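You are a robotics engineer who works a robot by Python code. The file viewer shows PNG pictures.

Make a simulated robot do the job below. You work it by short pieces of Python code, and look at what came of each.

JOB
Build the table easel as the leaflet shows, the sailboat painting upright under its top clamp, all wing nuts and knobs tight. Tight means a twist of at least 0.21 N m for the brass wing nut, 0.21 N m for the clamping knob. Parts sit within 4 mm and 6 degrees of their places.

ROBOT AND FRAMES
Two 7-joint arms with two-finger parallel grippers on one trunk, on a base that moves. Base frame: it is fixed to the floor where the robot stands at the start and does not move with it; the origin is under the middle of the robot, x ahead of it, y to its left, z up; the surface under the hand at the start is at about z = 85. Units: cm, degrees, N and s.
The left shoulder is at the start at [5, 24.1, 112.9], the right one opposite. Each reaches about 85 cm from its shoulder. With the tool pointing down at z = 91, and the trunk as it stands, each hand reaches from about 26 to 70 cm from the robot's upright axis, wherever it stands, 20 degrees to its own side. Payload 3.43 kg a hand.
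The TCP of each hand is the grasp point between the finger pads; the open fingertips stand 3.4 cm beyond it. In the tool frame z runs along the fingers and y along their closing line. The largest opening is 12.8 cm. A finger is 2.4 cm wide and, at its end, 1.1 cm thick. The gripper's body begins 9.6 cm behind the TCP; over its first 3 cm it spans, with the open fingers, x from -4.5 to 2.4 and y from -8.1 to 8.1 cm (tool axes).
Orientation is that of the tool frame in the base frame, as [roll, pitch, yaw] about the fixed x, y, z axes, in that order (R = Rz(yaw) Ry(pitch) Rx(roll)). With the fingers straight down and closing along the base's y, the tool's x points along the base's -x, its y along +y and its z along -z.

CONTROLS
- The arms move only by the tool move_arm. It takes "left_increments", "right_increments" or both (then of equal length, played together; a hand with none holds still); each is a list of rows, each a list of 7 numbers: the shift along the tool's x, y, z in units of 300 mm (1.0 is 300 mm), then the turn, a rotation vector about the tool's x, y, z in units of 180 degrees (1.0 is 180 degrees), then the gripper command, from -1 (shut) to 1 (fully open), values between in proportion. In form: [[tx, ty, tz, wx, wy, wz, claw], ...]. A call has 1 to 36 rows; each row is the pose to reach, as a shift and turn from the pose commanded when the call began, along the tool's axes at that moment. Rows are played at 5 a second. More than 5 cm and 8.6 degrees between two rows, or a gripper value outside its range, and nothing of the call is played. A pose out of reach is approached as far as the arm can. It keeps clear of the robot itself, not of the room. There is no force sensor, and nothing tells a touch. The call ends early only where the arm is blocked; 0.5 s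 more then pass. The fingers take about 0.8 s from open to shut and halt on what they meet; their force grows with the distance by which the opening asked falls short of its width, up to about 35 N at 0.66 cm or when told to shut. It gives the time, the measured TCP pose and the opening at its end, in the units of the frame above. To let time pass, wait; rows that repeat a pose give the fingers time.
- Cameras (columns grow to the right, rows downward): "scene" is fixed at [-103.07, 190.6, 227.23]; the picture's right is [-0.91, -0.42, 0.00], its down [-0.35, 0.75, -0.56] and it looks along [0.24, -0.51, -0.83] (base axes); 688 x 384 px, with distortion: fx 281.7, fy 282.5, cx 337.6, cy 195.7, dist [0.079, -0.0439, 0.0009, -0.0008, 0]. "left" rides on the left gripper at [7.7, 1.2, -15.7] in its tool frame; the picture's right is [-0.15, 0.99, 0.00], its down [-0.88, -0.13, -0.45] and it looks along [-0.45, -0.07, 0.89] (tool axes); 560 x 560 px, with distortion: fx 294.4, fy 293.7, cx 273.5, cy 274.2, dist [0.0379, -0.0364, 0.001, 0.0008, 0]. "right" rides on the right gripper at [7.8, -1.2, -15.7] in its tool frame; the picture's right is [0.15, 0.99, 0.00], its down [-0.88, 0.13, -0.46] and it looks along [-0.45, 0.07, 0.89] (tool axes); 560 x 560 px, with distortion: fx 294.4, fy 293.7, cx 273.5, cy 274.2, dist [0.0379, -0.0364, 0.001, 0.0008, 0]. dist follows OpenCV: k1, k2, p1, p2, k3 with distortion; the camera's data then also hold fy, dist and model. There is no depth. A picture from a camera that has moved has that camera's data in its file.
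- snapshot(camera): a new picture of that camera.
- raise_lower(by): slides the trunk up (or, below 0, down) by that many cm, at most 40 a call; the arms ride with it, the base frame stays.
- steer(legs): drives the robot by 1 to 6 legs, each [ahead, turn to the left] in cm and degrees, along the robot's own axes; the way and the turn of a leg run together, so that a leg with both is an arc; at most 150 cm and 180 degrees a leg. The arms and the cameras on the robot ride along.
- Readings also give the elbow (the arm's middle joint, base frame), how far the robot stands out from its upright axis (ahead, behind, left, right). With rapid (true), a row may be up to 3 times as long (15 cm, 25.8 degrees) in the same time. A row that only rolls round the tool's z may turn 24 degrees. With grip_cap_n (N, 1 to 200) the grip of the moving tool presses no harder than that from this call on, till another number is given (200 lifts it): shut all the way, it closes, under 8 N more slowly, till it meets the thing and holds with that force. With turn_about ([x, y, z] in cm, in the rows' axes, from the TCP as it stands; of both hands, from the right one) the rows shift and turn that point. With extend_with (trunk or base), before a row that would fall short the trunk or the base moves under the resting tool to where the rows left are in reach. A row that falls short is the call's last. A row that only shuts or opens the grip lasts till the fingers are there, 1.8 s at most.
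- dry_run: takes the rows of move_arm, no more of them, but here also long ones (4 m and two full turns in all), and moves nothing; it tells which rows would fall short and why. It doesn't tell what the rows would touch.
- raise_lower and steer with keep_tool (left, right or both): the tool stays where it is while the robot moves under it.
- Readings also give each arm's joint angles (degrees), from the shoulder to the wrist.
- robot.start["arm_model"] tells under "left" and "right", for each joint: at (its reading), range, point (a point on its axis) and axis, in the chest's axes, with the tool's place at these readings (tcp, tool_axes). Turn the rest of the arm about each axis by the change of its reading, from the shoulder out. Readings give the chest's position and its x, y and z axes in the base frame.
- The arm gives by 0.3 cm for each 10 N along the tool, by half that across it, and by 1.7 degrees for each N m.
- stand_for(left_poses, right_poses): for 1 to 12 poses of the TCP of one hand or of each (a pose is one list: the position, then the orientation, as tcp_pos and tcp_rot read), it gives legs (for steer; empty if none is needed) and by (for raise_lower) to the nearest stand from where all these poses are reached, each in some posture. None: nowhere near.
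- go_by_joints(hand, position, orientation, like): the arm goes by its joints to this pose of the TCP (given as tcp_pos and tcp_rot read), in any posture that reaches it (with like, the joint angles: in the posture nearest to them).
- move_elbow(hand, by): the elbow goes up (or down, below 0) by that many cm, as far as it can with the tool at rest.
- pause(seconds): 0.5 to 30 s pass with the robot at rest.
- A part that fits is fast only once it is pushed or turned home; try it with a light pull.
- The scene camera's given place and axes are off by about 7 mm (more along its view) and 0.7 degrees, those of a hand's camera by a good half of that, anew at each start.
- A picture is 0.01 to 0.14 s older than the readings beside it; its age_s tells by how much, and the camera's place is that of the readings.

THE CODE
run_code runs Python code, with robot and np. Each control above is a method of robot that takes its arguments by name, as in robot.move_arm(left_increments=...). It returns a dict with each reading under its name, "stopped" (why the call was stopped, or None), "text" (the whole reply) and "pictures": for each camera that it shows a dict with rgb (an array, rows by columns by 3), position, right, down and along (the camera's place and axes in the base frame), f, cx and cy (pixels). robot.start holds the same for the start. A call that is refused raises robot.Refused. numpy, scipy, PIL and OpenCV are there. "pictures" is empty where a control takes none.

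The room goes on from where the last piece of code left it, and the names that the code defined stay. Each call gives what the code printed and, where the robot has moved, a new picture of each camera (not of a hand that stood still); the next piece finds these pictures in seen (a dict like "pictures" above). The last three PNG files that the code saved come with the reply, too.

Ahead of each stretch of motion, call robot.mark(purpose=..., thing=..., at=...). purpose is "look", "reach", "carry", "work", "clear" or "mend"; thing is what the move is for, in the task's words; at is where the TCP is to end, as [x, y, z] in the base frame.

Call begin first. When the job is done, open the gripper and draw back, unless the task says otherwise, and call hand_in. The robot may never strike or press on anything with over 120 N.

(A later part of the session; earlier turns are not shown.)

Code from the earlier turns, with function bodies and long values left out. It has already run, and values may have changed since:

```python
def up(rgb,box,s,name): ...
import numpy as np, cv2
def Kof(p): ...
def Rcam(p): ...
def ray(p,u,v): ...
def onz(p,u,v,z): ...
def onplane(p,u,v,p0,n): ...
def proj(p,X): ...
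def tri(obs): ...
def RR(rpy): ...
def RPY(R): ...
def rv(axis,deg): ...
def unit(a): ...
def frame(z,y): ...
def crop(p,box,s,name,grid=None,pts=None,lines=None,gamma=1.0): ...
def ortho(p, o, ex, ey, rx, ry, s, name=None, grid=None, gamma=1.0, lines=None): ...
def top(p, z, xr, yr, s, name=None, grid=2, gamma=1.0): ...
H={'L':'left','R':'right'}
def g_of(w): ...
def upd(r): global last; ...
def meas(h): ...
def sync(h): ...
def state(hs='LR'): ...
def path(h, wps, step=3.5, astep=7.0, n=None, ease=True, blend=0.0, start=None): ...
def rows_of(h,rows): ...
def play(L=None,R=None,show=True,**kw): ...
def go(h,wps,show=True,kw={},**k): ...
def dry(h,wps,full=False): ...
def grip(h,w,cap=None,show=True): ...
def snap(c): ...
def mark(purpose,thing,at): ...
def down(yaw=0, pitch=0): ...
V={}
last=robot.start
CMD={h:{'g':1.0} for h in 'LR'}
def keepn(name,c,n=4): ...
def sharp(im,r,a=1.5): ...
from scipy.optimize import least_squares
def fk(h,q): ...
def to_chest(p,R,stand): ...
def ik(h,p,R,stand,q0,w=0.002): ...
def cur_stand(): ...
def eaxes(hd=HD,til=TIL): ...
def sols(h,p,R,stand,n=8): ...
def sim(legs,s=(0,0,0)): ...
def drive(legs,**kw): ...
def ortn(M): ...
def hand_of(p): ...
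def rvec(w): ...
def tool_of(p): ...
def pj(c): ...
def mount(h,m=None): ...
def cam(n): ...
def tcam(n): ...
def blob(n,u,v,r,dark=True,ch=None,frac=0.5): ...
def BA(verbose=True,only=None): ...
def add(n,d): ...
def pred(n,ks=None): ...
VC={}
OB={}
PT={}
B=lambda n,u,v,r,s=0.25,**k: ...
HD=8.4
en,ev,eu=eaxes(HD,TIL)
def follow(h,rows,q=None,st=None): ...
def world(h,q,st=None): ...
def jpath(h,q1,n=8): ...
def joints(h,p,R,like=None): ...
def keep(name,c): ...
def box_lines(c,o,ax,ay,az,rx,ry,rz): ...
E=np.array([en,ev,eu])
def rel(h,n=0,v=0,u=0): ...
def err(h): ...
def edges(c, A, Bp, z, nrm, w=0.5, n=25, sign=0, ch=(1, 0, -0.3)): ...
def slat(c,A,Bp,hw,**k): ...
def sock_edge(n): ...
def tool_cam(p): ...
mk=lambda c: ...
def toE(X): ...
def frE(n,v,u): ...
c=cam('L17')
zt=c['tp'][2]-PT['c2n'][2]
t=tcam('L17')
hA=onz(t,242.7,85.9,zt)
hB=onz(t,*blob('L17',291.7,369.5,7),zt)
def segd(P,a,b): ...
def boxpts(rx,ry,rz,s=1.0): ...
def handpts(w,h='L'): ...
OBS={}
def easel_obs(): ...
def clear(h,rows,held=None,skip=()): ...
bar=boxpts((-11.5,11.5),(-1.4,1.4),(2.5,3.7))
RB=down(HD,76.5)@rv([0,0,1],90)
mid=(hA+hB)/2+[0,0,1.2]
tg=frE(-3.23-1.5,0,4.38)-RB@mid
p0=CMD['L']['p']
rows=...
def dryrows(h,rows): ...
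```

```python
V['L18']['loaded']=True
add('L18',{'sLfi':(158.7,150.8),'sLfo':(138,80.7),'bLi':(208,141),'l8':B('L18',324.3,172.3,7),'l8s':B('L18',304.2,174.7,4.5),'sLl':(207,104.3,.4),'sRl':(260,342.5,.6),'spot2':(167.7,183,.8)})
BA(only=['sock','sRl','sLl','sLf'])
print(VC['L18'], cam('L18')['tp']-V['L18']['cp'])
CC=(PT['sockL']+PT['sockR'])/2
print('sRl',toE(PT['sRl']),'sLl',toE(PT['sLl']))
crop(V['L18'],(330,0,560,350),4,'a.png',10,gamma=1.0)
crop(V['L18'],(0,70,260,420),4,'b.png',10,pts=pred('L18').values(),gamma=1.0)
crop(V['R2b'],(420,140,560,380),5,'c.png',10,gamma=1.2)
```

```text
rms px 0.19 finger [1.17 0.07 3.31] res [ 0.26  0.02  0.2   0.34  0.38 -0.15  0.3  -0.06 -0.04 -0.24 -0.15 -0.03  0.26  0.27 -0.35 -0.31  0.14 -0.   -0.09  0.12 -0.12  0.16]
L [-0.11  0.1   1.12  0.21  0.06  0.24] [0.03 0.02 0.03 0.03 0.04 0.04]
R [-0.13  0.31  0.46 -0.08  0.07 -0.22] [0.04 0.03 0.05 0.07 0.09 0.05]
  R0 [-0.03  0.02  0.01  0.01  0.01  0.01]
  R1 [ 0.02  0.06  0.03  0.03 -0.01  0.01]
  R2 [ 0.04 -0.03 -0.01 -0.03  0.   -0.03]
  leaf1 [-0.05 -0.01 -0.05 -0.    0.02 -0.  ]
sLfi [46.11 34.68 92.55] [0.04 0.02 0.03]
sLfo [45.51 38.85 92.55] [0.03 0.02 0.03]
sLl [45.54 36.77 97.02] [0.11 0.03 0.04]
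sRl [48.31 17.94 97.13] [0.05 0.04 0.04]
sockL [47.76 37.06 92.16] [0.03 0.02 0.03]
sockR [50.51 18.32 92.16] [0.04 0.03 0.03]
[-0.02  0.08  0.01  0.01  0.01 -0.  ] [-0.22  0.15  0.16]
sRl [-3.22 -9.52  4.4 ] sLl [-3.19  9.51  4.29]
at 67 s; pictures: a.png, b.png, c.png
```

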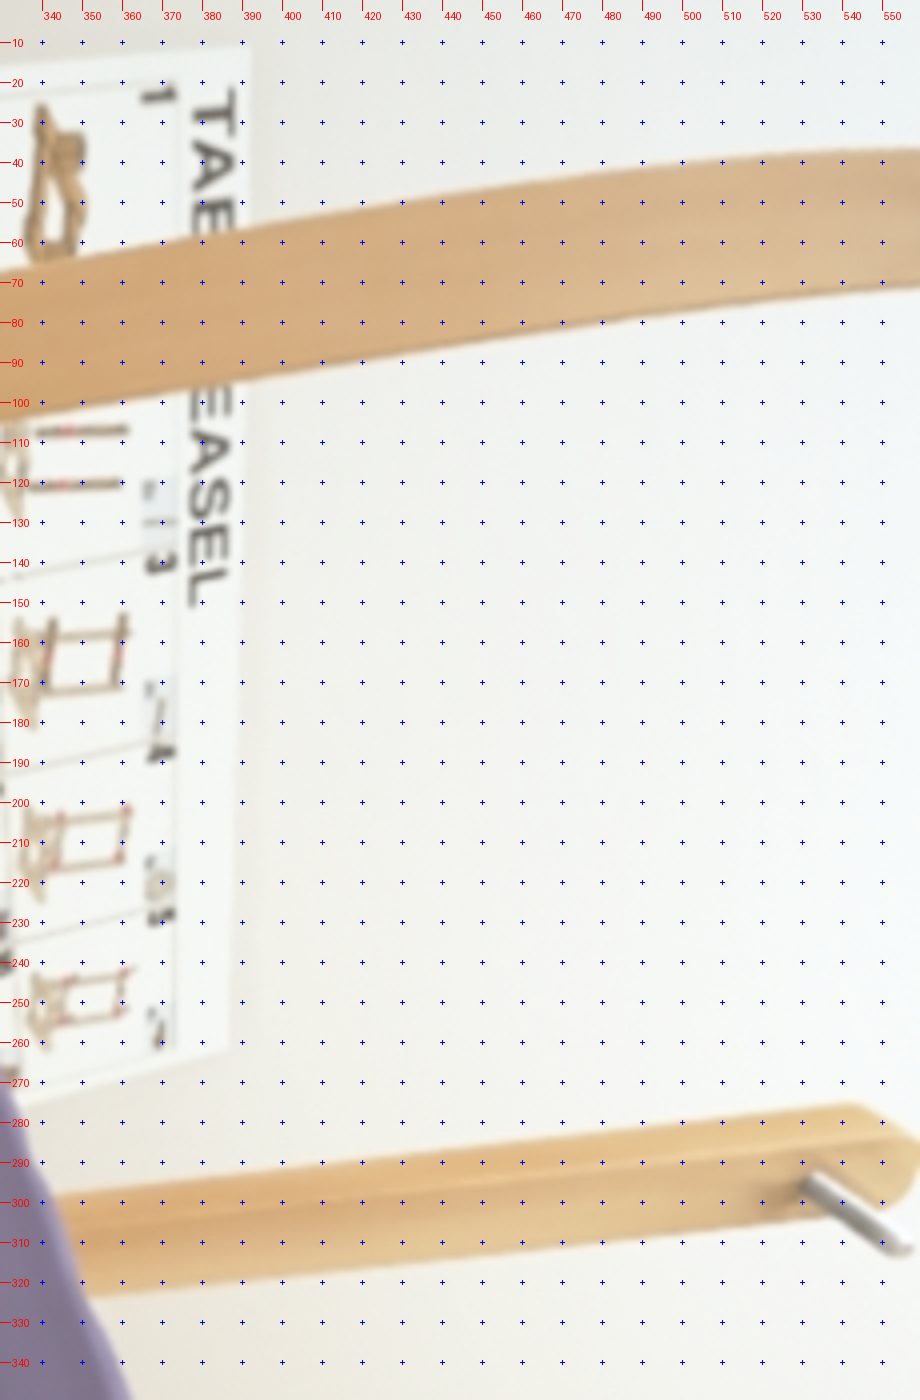

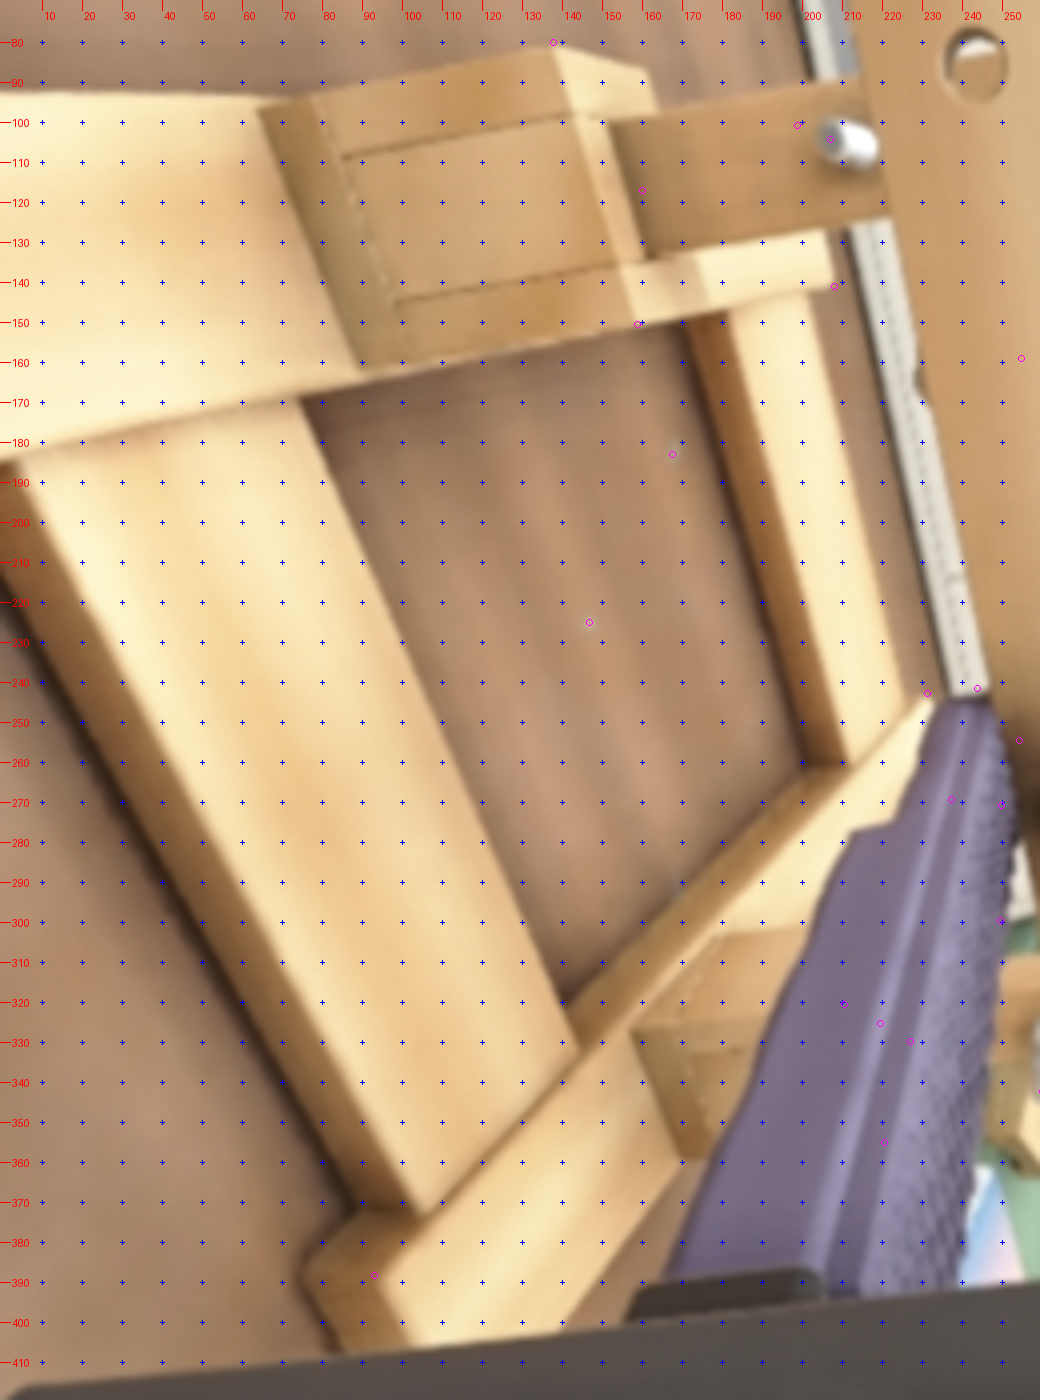

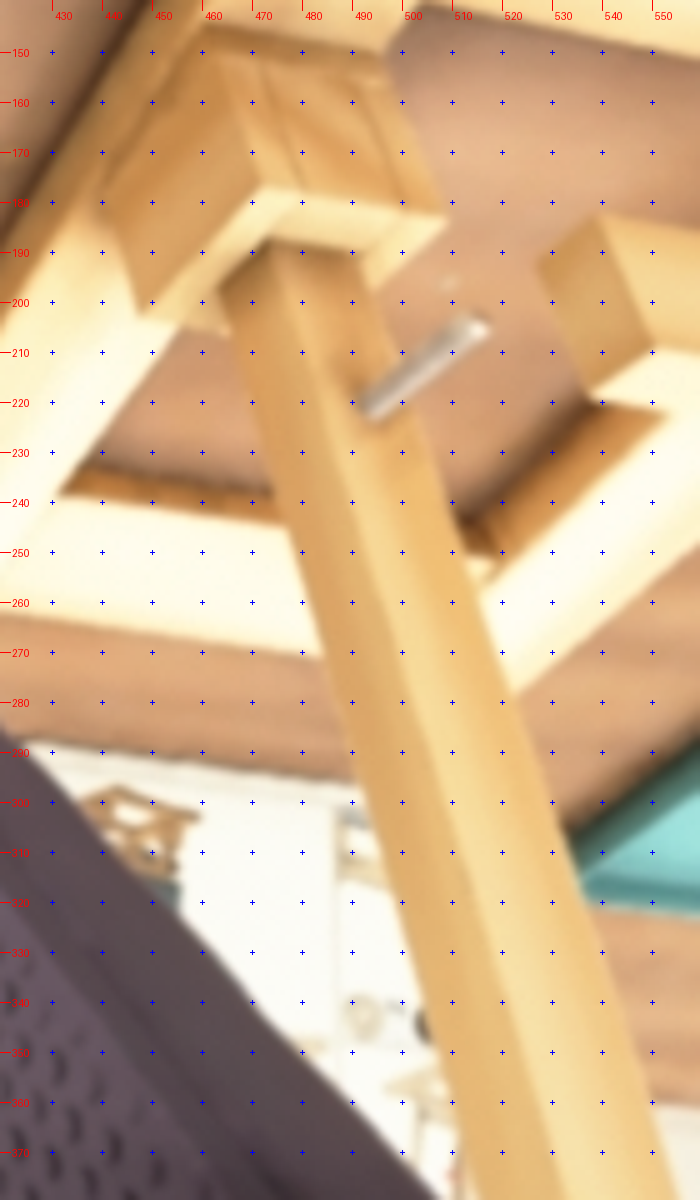

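```python
c=cam('L18')
print('R upper base',toE(onplane(c,531.5,295,frE(0,-9.5,0),ev)),'tip',toE(onplane(c,555,311.5,frE(0,-9.5,0),ev)))
print('R lower base',toE(onplane(c,261.5,325.5,frE(0,-9.5,0),ev)),'tip',toE(onplane(c,260,342.5,frE(0,-9.5,0),ev)),toE(onplane(c,260,342.5,frE(-3.2,0,0),en)))
print('L lower',toE(onplane(c,207,104.3,frE(-3.2,0,0),en)))
# silhouette fit of each upright
def sil_fit(views,v0,us,init,W=2.1,T=1.45,sh=False):
    obs=[]
    def corners(x,u): return [frE(x[0]+x[2]*u+a*T/2,v0+x[1]+x[3]*u+b*W/2,u) for a in(-1,1) for b in(-1,1)]
    x=np.array(init,float)
    for it in range(2):
        obs=[]
        for cc,ur in views:
            g=cc['rgb'].astype(np.float32); g=(g[...,0]-g[...,2])/(g.mean(2)+20)
            for u in np.arange(ur[0],ur[1],.5):
                uv=proj(cc,corners(x,u)); tv=unit(proj(cc,corners(x,u+.3)).mean(0)-uv.mean(0)); nv=np.array([-tv[1],tv[0]]); s=uv@nv
                for k,sg in((np.argmin(s),1),(np.argmax(s),-1)):
                    o=np.linspace(-5,5,41); pp=(uv[k]+o[:,None]*nv).astype(np.float32)
                    if pp.min()<1 or pp.max()>558: continue
                    pr_=cv2.remap(g,pp[None,:,0],pp[None,:,1],cv2.INTER_CUBIC)[0]; d=np.gradient(pr_)*sg; j=np.argmax(d)
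                    if d[j]<0.008: continue
                    m=np.clip(d-.5*d[j],0,None)*(np.abs(np.arange(41)-j)<8); obs.append((cc,u,k,nv,uv[k]@nv+(m*o).sum()/m.sum()))
        f=lambda x:np.array([proj(cc,corners(x,u)[k])[0]@nv-s for cc,u,k,nv,s in obs])
        r=least_squares(f,x,loss='soft_l1',f_scale=.4); x=r.x
    print('n0,v0',x[:2],'lean deg',np.degrees(x[2:]),'at 29.4:',x[:2]+29.4*x[2:],'rms',np.sqrt(np.mean(r.fun**2)).round(2),len(obs)); return x
xR=sil_fit([(cam('L18'),(13,27)),(cam('L15'),(7,22)),(cam('L10'),(7,16))],-9.5,None,[.1,0,.04,0])
xL=sil_fit([(cam('L18'),(9,25)),(cam('L15'),(7,26))],9.5,None,[.1,0,.04,0])
```

```text
R upper base [-0.18 -9.5  29.44] tip [-2.87 -9.5  29.48]
R lower base [-0.73 -9.5   4.37] tip [-3.25 -9.5   4.4 ] [-3.2  -9.54  4.39]
L lower [-3.2   9.51  4.29]
n0,v0 [ 0.07 -0.01] lean deg [ 0.93 -0.06] at 29.4: [ 0.55 -0.04] rms 0.13 152
n0,v0 [ 0.22 -0.02] lean deg [-0.31  0.06] at 29.4: [0.07 0.01] rms 0.47 140
at 67 s; pictures: none, as the robot has not moved
```

```python
def place_by(h,view,ptsT,ptsW,zdir):
    # command that puts tool-frame points (2) on world points (2), with the tool's z along zdir; corrects by the fitted pose of the view
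    a=unit(ptsT[0]-ptsT[1]); A=unit(ptsW[0]-ptsW[1]); zt_=np.array([0,0,1.])
    Ft=np.array([a,unit(np.cross(zt_,a)),np.cross(a,unit(np.cross(zt_,a)))]).T
    Fw=np.array([A,unit(np.cross(zdir,A)),np.cross(A,unit(np.cross(zdir,A)))]).T
    R=Fw@Ft.T; p=(ptsW[0]+ptsW[1])/2-R@((ptsT[0]+ptsT[1])/2); return p,R
es=eaxes(HD,12.8)[0]
t=tcam('L18'); hA=onz(t,243,85.8,zt); hB=onz(t,*blob('L18',291.7,369.2,7),zt); print(hA,hB)
bk=np.array([0,0,1.2])
pT,RT=place_by('L','L18',[hA+bk,hB+bk],[frE(-3.22,9.51,4.33)-es*.35,frE(-3.22,-9.52,4.39)-es*.35],es)
c=cam('L18'); off=c['tp']-CMD['L']['p']; print(pT,RPY(RT),off)
go('L',[(pT-0.7*off-es*1.0+eu*.3,RT,None),(pT-0.7*off,RT,None)],n=5,blend=.3)
keepn('L19','left',4); keepn('R2b','right',3); V['L19']['loaded']=True
pr=pred('L19'); print({k:v.round(1).tolist() for k,v in pr.items()})
crop(V['L19'],(150,50,330,170),7,'a.png',10,pts=pr.values(),gamma=1.0)
crop(V['R2b'],(460,160,560,260),10,'c.png',10,gamma=1.2)
```

```text
[ 9.52 -0.03  2.51] [-9.38  0.05  2.51]
[43.01 26.71 97.99] [102.8   -0.07  98.38] [-0.22  0.15  0.16]
L pos [42.95 26.71 97.91] rot [103.2   0.1  98.4] w 2.69 | meas-cmd [-0.21  0.1   0.03] [-0.22  0.37  0.02] 
   q [98.9, 2.1, -115.7, 118.8, 19.8, -106.3, 33.0] elbow [26.74, 49.45, 116.85]
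t 67.8 stopped None base [-5.79, 21.58, 8.3] chest [-5.67, 21.28, 112.85]
means [164.2, 153.6, 177.3, 177.5]
means [167.8, 165.6, 168.4]
{'bLi': [224.7, 136.3], 'bLo': [215.7, 92.8], 'bRi': [247.1, 244.6], 'bRo': [252.7, 272.3], 'sLfi': [187.6, 142.7], 'sLfo': [166.3, 60.6], 'sRbo': [250.1, 339.4], 'sRfi': [237.0, 331.5], 'sRfo': [246.2, 368.2], 'sockL': [187.5, 105.3], 'sockR': [244.4, 335.4], 'spot1': [164.3, 226.6], 'spot2': [184.3, 181.0], 'lK': [278.1, 58.0], 'la1': [299.2, 264.0], 'la2': [294.4, 233.9], 'la3': [257.9, 243.0], 'la4': [263.5, 273.4], 'lab': [268.5, 256.5], 'lcR': [262.7, 303.3], 'lk': [251.4, 58.9], 'lsun': [270.7, 155.9], 'l8': [342.1, 169.9], 'l8s': [321.3, 172.4], 'sRl': [292.3, 355.5], 'sLl': [247.7, 87.7]}
at 68 s; pictures: scene, left, a.png, c.png
```

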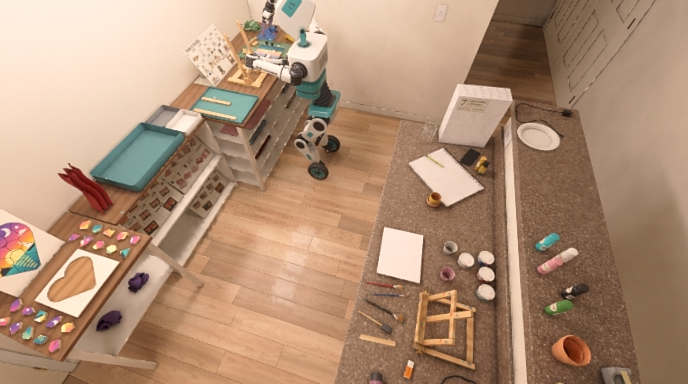

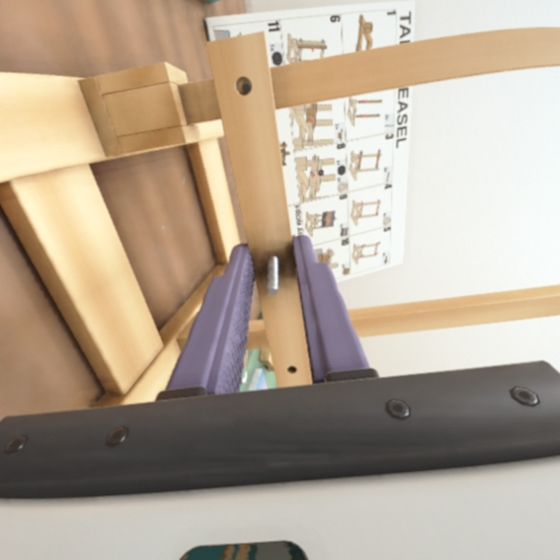

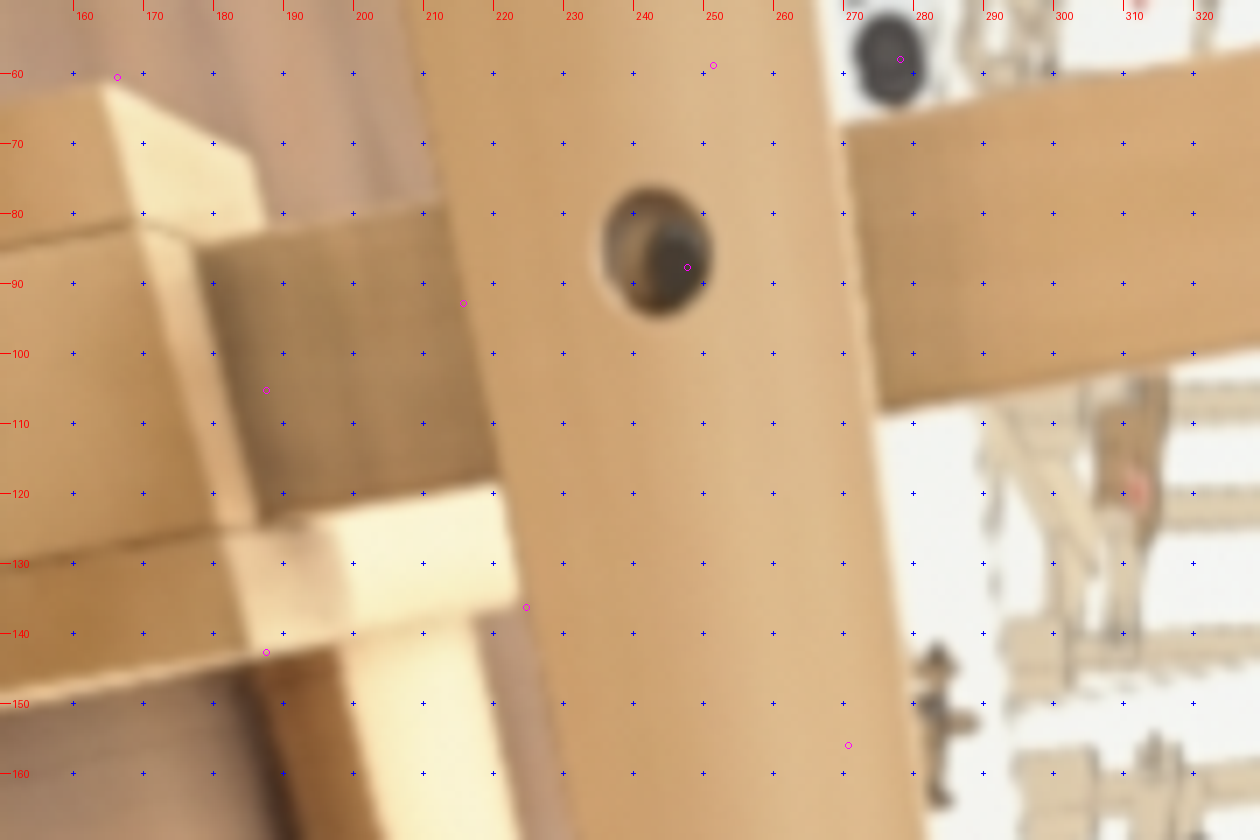

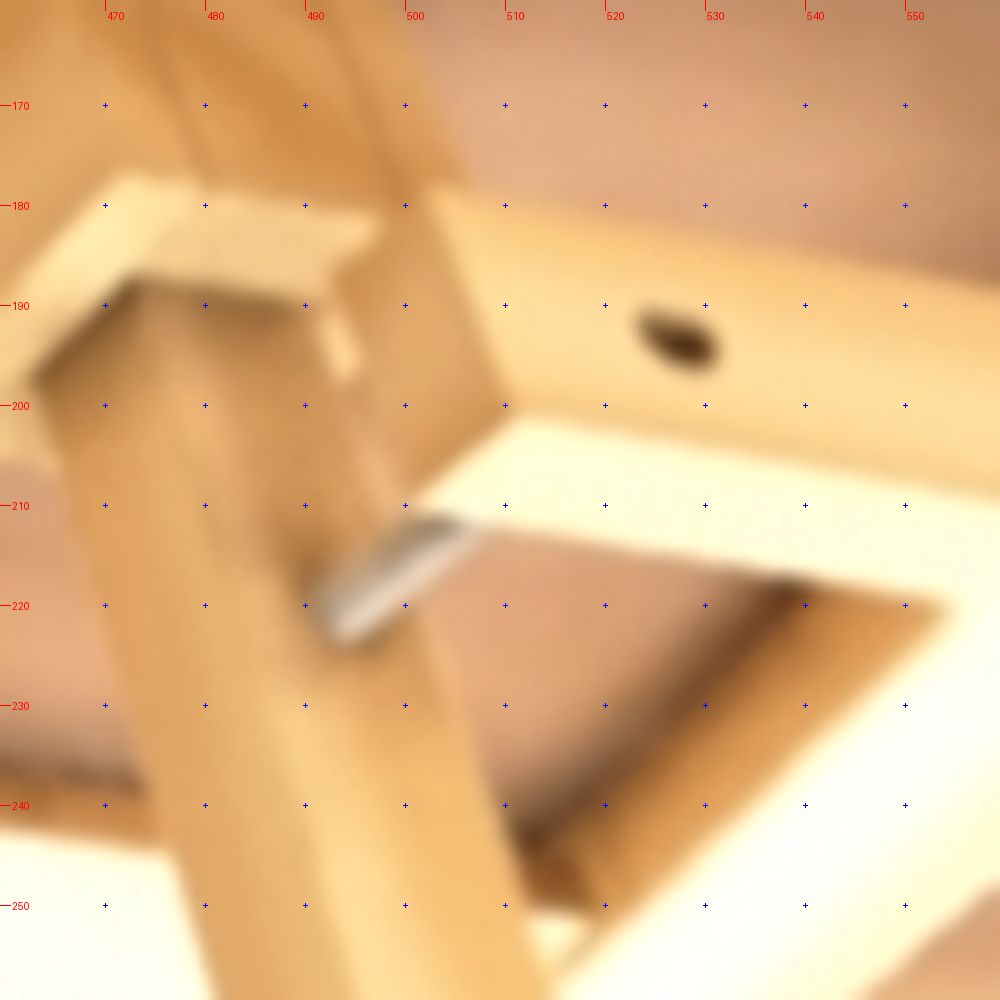

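```python
add('L19',{'sLfi':(185.7,143.3),'sLfo':(164.2,61.7),'l8':B('L19',341,170,7),'lK':B('L19',276.7,58,8.5),'sLl':(246.3,88.3,.6)})
BA(verbose=False); print(VC['L19'])
zt=cam('L17')['tp'][2]-PT['c2n'][2]; t=tcam('L19')
def holes_T(t,uvA,uvB,D=19.0,z0=2.5):
    for i in range(20):
        a=onz(t,*uvA,z0); b=onz(t,*uvB,z0); z0=t['position'][2]+(z0-t['position'][2])*D/np.linalg.norm(a-b)
    return a,b
hA,hB=holes_T(t,(243.1,85.8),blob('L19',291.7,369.2,7),18.97); print(zt,hA,hB)
c=cam('L19')
for hh,k in ((hA,'sLl'),(hB,'sRl')):
    print(k,'rear of hole - tip',E@(c['tp']+c['tR']@(hh+bk)-PT[k]))
print(proj(cam('R2'),c['tp']+c['tR']@hB), blob('R2b',527.3,193.7,7), blob('R2b',506,344.5,7),OB['lK']['R2'])
print(E@c['tR'])
```

```text
[ 0.01  0.01  0.07  0.03 -0.03 -0.02]
2.5340327993438905 [ 9.54 -0.03  2.58] [-9.43  0.04  2.58]
sLl rear of hole - tip [-0.33 -0.03 -0.01]
sRl rear of hole - tip [-0.31  0.03 -0.01]
[[527.82 192.46]] (527.57, 193.77) (503.96, 344.81) (506.32, 344.48, 0.25)
[[ 0.    0.02  1.  ]
 [ 1.    0.   -0.  ]
 [-0.    1.   -0.02]]
at 68 s; pictures: none, as the robot has not moved
```

```python
def shift(a,b,box):
    f=lambda p:cv2.GaussianBlur(p['rgb'].astype(np.float32).mean(2)[box[1]:box[3],box[0]:box[2]],(0,0),.8)
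    W=np.eye(2,3,dtype=np.float32)
    cc,W=cv2.findTransformECC(f(a),f(b),W,cv2.MOTION_TRANSLATION,(3,50,1e-5),None,1); return W[:,2].round(2),round(cc,3)
ref=V['R2b']
def watch():
    p=keep('R2c','right'); return shift(ref,p,(470,55,550,110))[0]-shift(ref,p,(300,120,370,220))[0], shift(ref,p,(445,215,478,275))[0]-shift(ref,p,(300,120,370,220))[0]
mark('work','lower crossbar',CMD['L']['p']+es*2.9)
go('L',[(CMD['L']['p']+es*0.9,None,None)],n=3,ease=False,show=False); print(err('L'),watch())
keepn('L20','left',2)
crop(V['L20'],(150,50,330,170),5,'a.png',10,gamma=1.0)
crop(V['R2c'],(460,160,560,260),7,'c.png',10,gamma=1.2)
```

```text
(array([-0.01,  0.15,  0.08]), array([ 0.13, -0.1 ,  0.04])) (array([-0.08,  0.04], dtype=float32), array([-0.17,  0.03], dtype=float32))
means [165.0, 167.4]
at 69 s; pictures: scene, left, a.png, c.png
```

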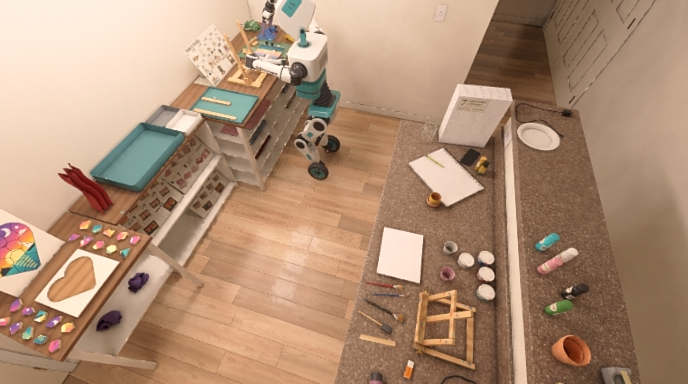

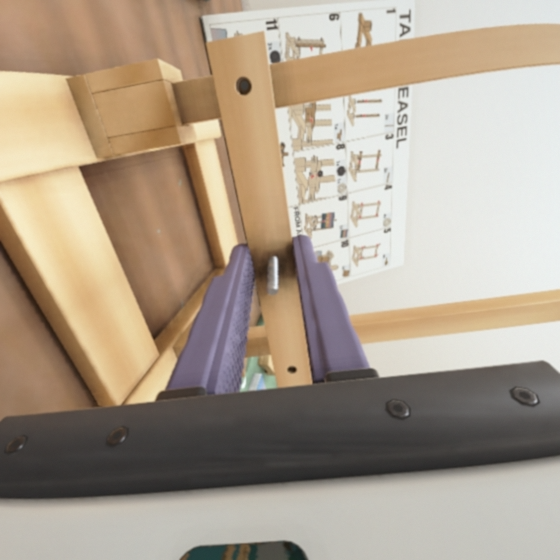

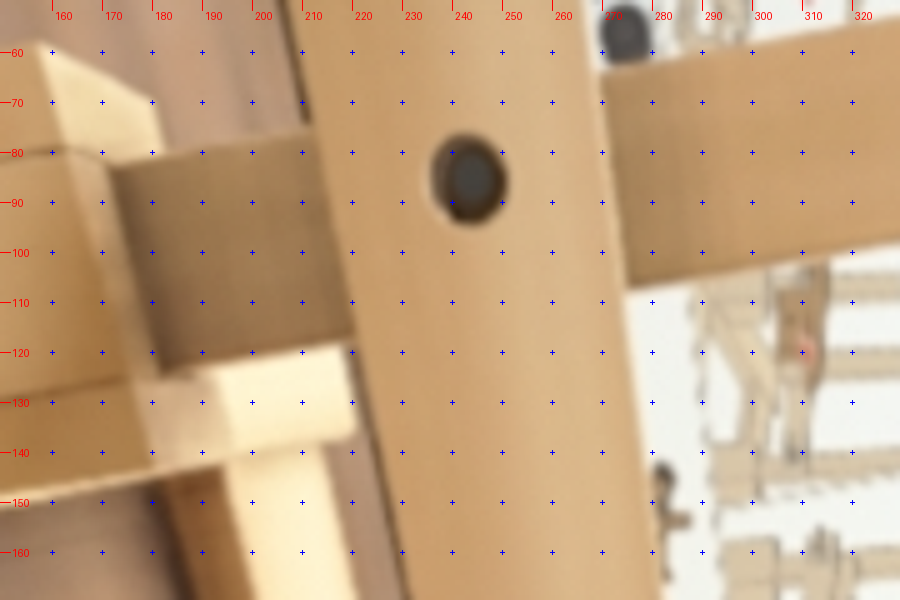

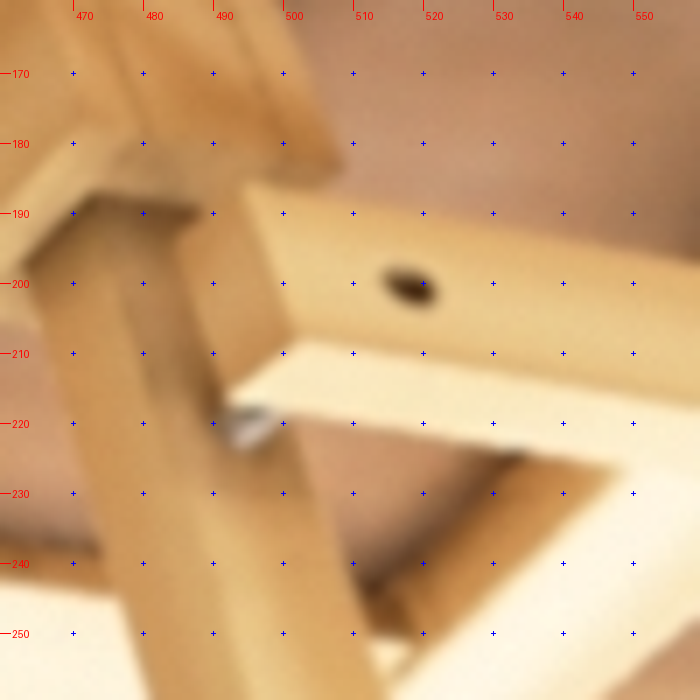

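```python
def watch():
    p=keep('R2c','right'); s0=shift(ref,p,(300,120,370,220))[0]; return shift(ref,p,(470,55,550,110))[0]-s0, shift(ref,p,(470,300,545,370))[0]-s0
tot=0
for s,n in ((1.6,4),(.15,1),(.15,1),(.15,1),(.15,1)):
    go('L',[(CMD['L']['p']+es*s,None,None)],n=n,show=False); tot+=s; w=watch(); print(round(tot,2),err('L'),w)
    if np.hypot(*w[0])>0.45: break
keepn('L20','left',2)
crop(V['L20'],(150,0,400,400),3,'a.png',10,gamma=1.0)
crop(V['R2c'],(440,160,560,260),9,'c.png',10,gamma=1.2)
```

```text
1.6 (array([0.06, 0.11, 0.19]), array([ 0.03, -0.1 ,  0.02])) (array([ 0.06, -0.01], dtype=float32), array([-0.01, -0.01], dtype=float32))
1.75 (array([-0.12,  0.1 ,  0.21]), array([ 0.05, -0.1 , -0.07])) (array([-0.16,  0.  ], dtype=float32), array([-0.32, -0.22], dtype=float32))
1.9 (array([-0.13,  0.16,  0.07]), array([ 0.13, -0.1 ,  0.04])) (array([-0.14,  0.04], dtype=float32), array([-0.35, -0.19], dtype=float32))
2.05 (array([-0.27,  0.17,  0.08]), array([ 0.13, -0.  ,  0.05])) (array([-0.35,  0.28], dtype=float32), array([-0.59, -0.49], dtype=float32))
2.2 (array([-0.41,  0.16,  0.09]), array([ 0.13, -0.  ,  0.05])) (array([-0.77,  0.65], dtype=float32), array([-0.84, -0.74], dtype=float32))
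means [171.9, 163.7]
at 72 s; pictures: scene, left, a.png, c.png
```

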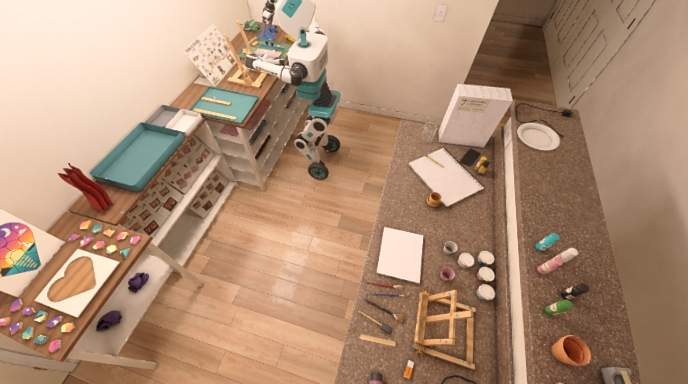

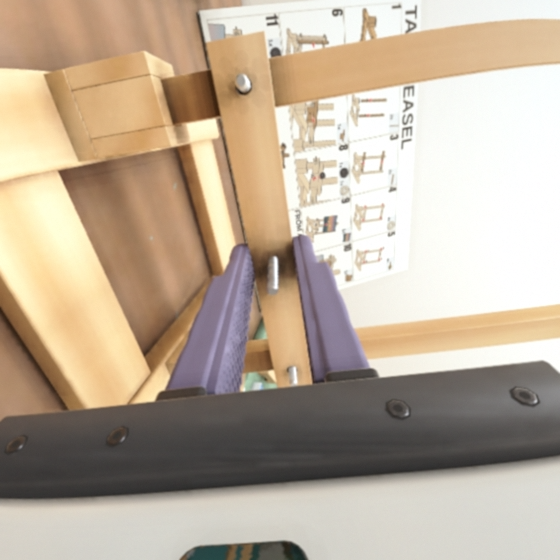

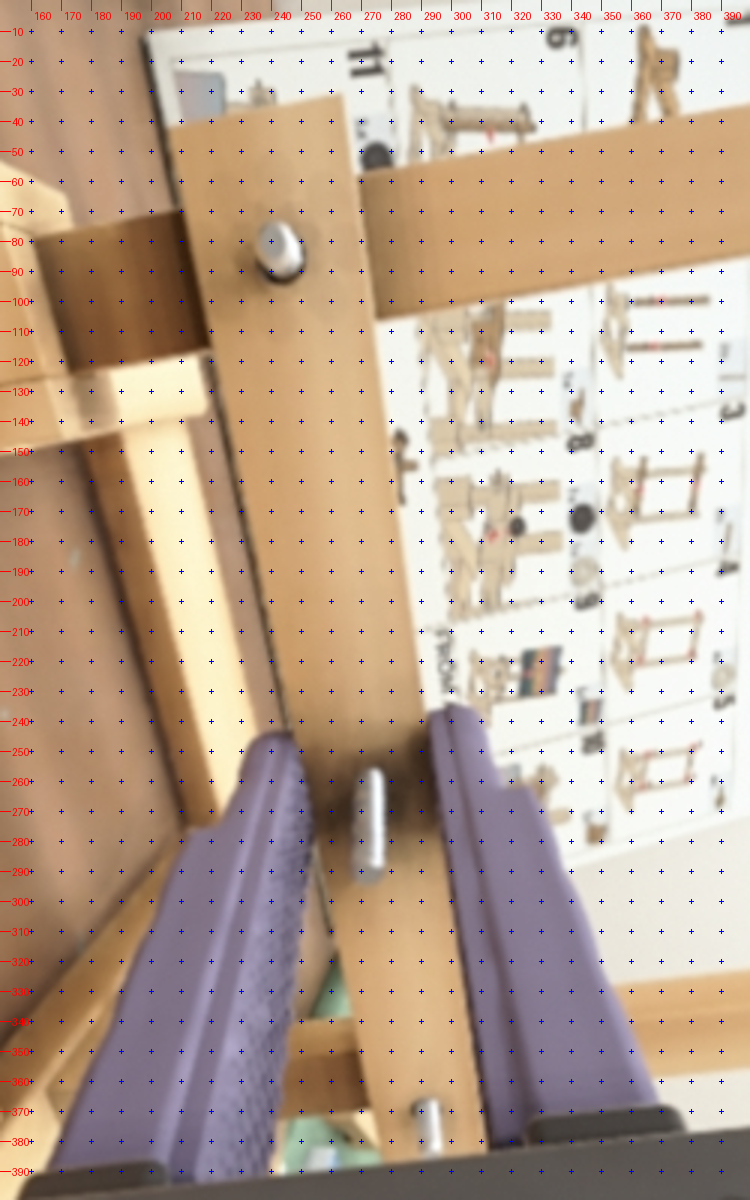

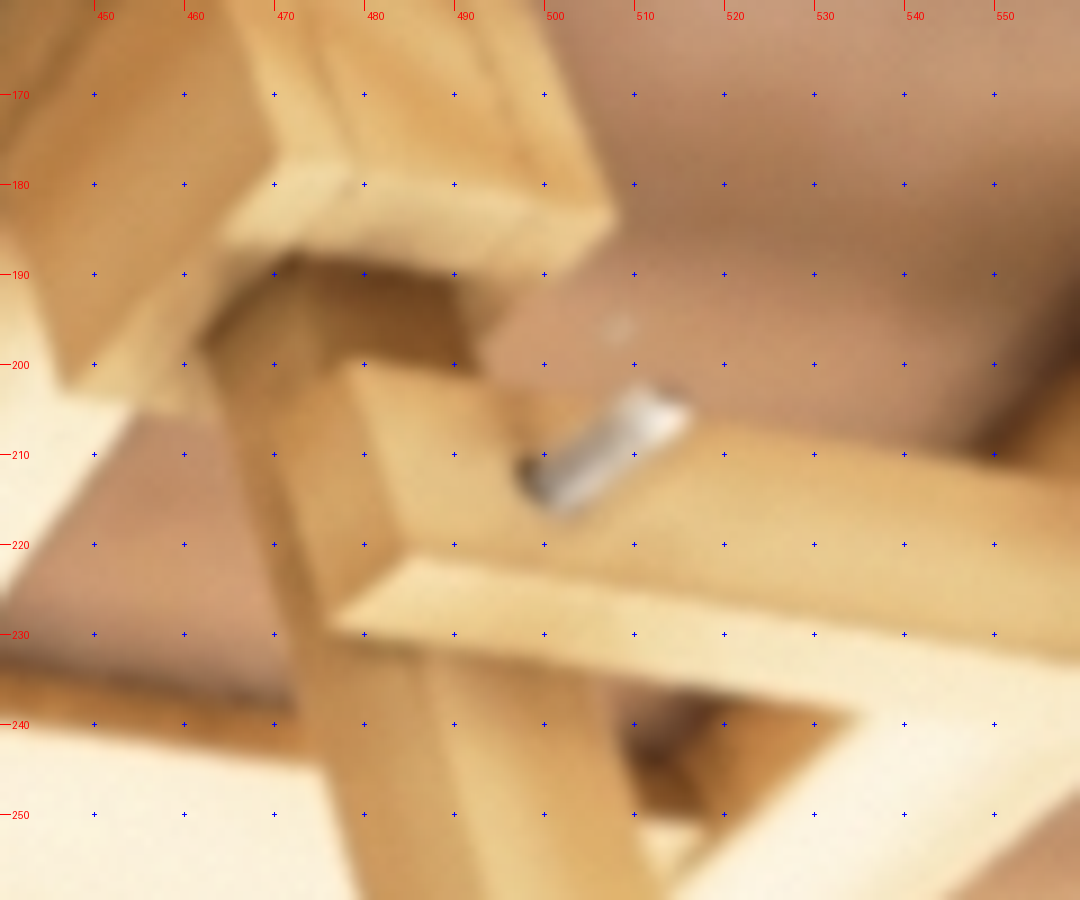

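```python
CMD['L']['p']=CMD['L']['p']+np.array([-0.15,0.11,0.1])
OBS['cbl']=(frE(-1.1,-10.5,4.35),frE(-1.1,10.5,4.35),1.5); OBS['stlC']=(frE(-5.7,0,4.4),frE(-1.5,0,4.4),.3)
p1=CMD['L']['p']-es*.25; R1=CMD['L']['R']; g1=g_of(3.5)
hd=np.degrees(np.arctan2(*(PT['c1f']-PT['c1n'])[1::-1])); Rg=down(hd,18); m1=(PT['c1n']+PT['c1f'])/2
# the fingertips' lowest corner ends 2 mm over the tray, their middle on the stud
tipc=np.array([m1[0],m1[1],85.62+1.2*np.sin(np.radians(18))]); gp=tipc-Rg@[0,0,3.4]; print(hd,gp)
rows=[(p1,R1,-1),(p1,R1,g1),(p1,R1,g1),(p1,R1,g1)]+path('L',[(p1-es*3+ev*1,None,None),(p1-es*5+ev*7+eu*2,down(2,70)@rv([0,0,1],85),None),([40,47,102],down(-3,48)@rv([0,0,1],55),None),([49,60,99.5],down(8,24)@rv([0,0,1],12),None),(gp+[0,0,6.5],Rg,None),(gp+[0,0,2],Rg,None)],start=(p1,R1,g1),blend=.8)
print(len(rows)); clear('L',rows)
mark('clear','lower crossbar',p1-es*5+ev*7+eu*2)
if dryrows('L',rows):
    play(L=rows[:9],show=False); mark('reach','upper crossbar',gp); play(L=rows[9:])
    keepn('L21','left',3)
    pr=pred('L21'); print({k:v.round(1).tolist() for k,v in pr.items()})
    crop(V['L21'],(170,0,400,400),3.4,'a.png',10,pts=pr.values(),gamma=1.5)
```

```text
9.553813521184127 [56.19 65.08 89.22]
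27
cbl:-0.2/91.6 cbl:0.2/91.6 cbl:0.2/91.6 cbl:0.2/91.6 cbl:0.8/91.9 stlC:1.5/93.2 cbl:3.0/94.9 stlL:2.7/96.4 stlL:2.8/96.6 stlL:3.2/96.7 cbl:4.5/96.9 cbl:5.9/97.2 cbl:7.2/97.3 cbl:7.8/97.2 cbl:8.5/96.9 cbl:9.5/96.7 cbl:10.4/96.5 cbl:11.3/96.3 upL:11.1/96.1 upL:10.9/95.9 upL:11.5/95.8 upL:12.7/95.2 upL:14.2/94.1 upL:16.0/92.9 upL:16.7/90.8 upL:16.9/88.8 upL:16.9/87.6
L pos [56.31 65.04 91.07] rot [-179.8   18.  -170.3] w 3.48 | meas-cmd [ 0.12 -0.04 -0.15] [-0.19 -0.03  0.08] 
   q [96.5, 36.6, -102.1, 53.7, 93.5, -69.3, 19.0] elbow [19.25, 66.26, 115.16]
t 78.2 stopped None base [-5.79, 21.58, 8.3] chest [-5.78, 21.24, 112.64]
means [163.1, 143.2, 168.8]
{'c1f': [287.8, 321.9], 'c1n': [243.0, 84.7], 'c2f': [409.3, 198.9], 'lk': [77.7, 389.7], 'mf': [439.9, 294.9]}
at 78 s; pictures: scene, left, a.png
```

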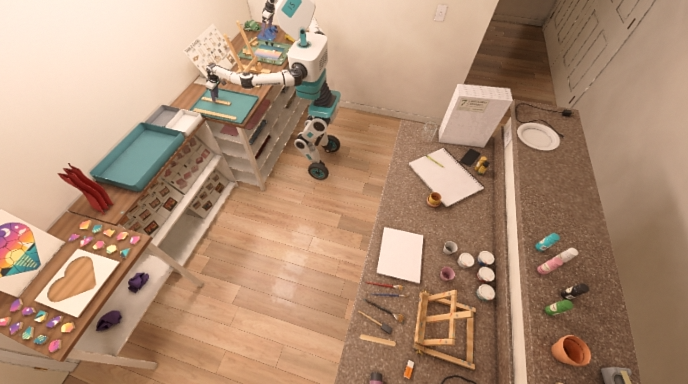

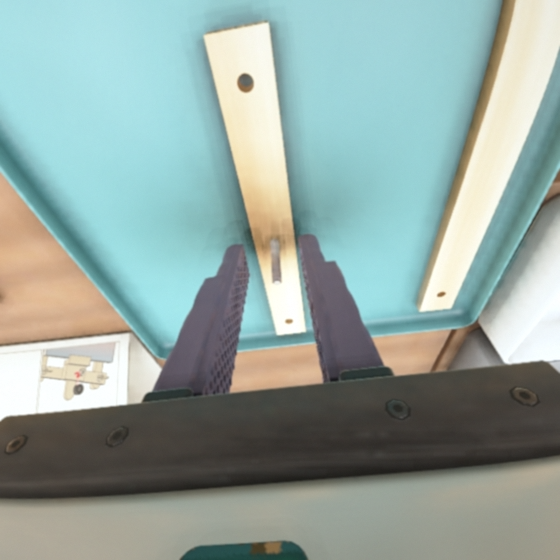

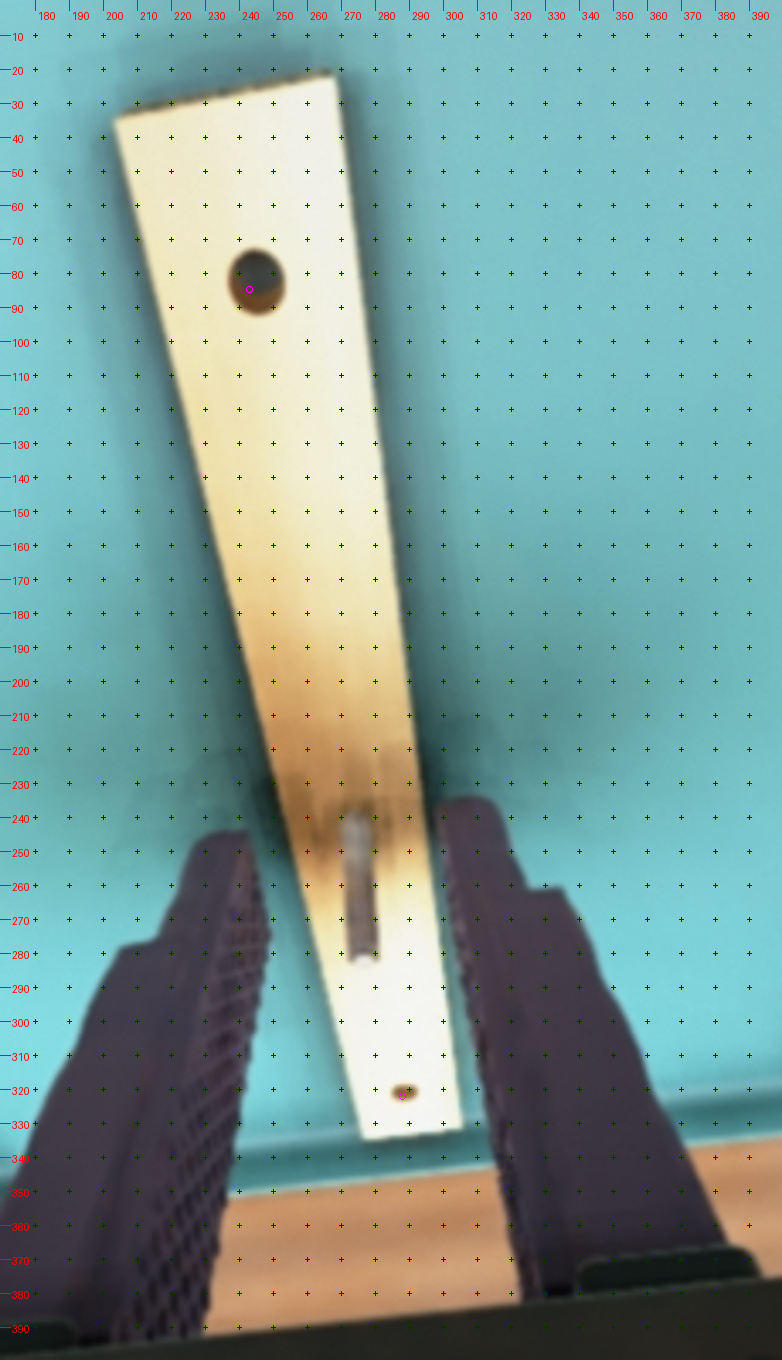

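```python
def resync(h,view,k=0.6):
    off=cam(view)['tp']-CMD[h]['p']; CMD[h]['p']=CMD[h]['p']+k*off; print('resync',off)
V['L21']['loaded']=True
add('L21',{'c1n':(245.2,82.4,.3),'c1f':B('L21',288.6,321,6),'mf':B('L21',441,294.5,7),'lk':B('L21',78,389.5,7)})
BA(only=['c1','m']); resync('L','L21')
m1=(PT['c1n']+PT['c1f'])/2; tipc=np.array([m1[0],m1[1],85.65+1.2*np.sin(np.radians(18))]); gp=tipc-Rg@[0,0,3.4]
go('L',[(gp,None,None)],n=3,show=False); grip('L',0)
keepn('L22','left',3); V['L22']['loaded']=True
pr=pred('L22'); print({k:v.round(1).tolist() for k,v in pr.items()})
crop(V['L22'],(170,0,400,400),3.4,'a.png',10,pts=pr.values(),gamma=1.5)
```

```text
rms px 0.19 finger [1.17 0.08 3.35] res [ 0.15  0.07  0.08  0.38  0.39 -0.15  0.3  -0.05 -0.03 -0.23 -0.15 -0.    0.26  0.23 -0.36 -0.32  0.17  0.01 -0.18  0.14 -0.22  0.18]
L [-0.1   0.09  1.12  0.19  0.08  0.22] [0.02 0.02 0.03 0.03 0.04 0.03]
R [-0.13  0.31  0.48 -0.08  0.08 -0.23] [0.04 0.03 0.05 0.06 0.08 0.05]
  R0 [-0.02  0.02  0.01  0.01  0.01  0.01]
  R1 [ 0.02  0.06  0.03  0.03 -0.01  0.01]
  R2 [ 0.04 -0.03 -0.01 -0.03  0.   -0.03]
  leaf1 [-0.05  0.   -0.06 -0.01  0.02  0.  ]
c1f [66.58 66.83 86.56] [0.05 0.03 0.04]
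c1n [47.88 63.69 86.57] [0.03 0.02 0.03]
mf [63.33 79.77 86.34] [0.1  0.08 0.09]
mn [38.67 75.59 86.37] [0.03 0.03 0.05]
resync [ 0.16 -0.08 -0.08]
L pos [56.28 65.05 89.23] rot [-179.8   18.  -170.3] w 2.71 | meas-cmd [ 0.09 -0.04 -0.02] [-0.19 -0.03  0.08] 
   q [94.5, 37.1, -102.1, 54.3, 92.7, -67.3, 19.5] elbow [18.97, 66.48, 114.3]
t 79.9 stopped None base [-5.79, 21.58, 8.3] chest [-5.79, 21.24, 112.64]
means [159.9, 153.9, 162.0]
{'c1f': [289.3, 339.2], 'c1n': [242.0, 96.6], 'c2f': [421.0, 216.1], 'mf': [449.6, 312.0]}
at 80 s; pictures: scene, left, a.png
```

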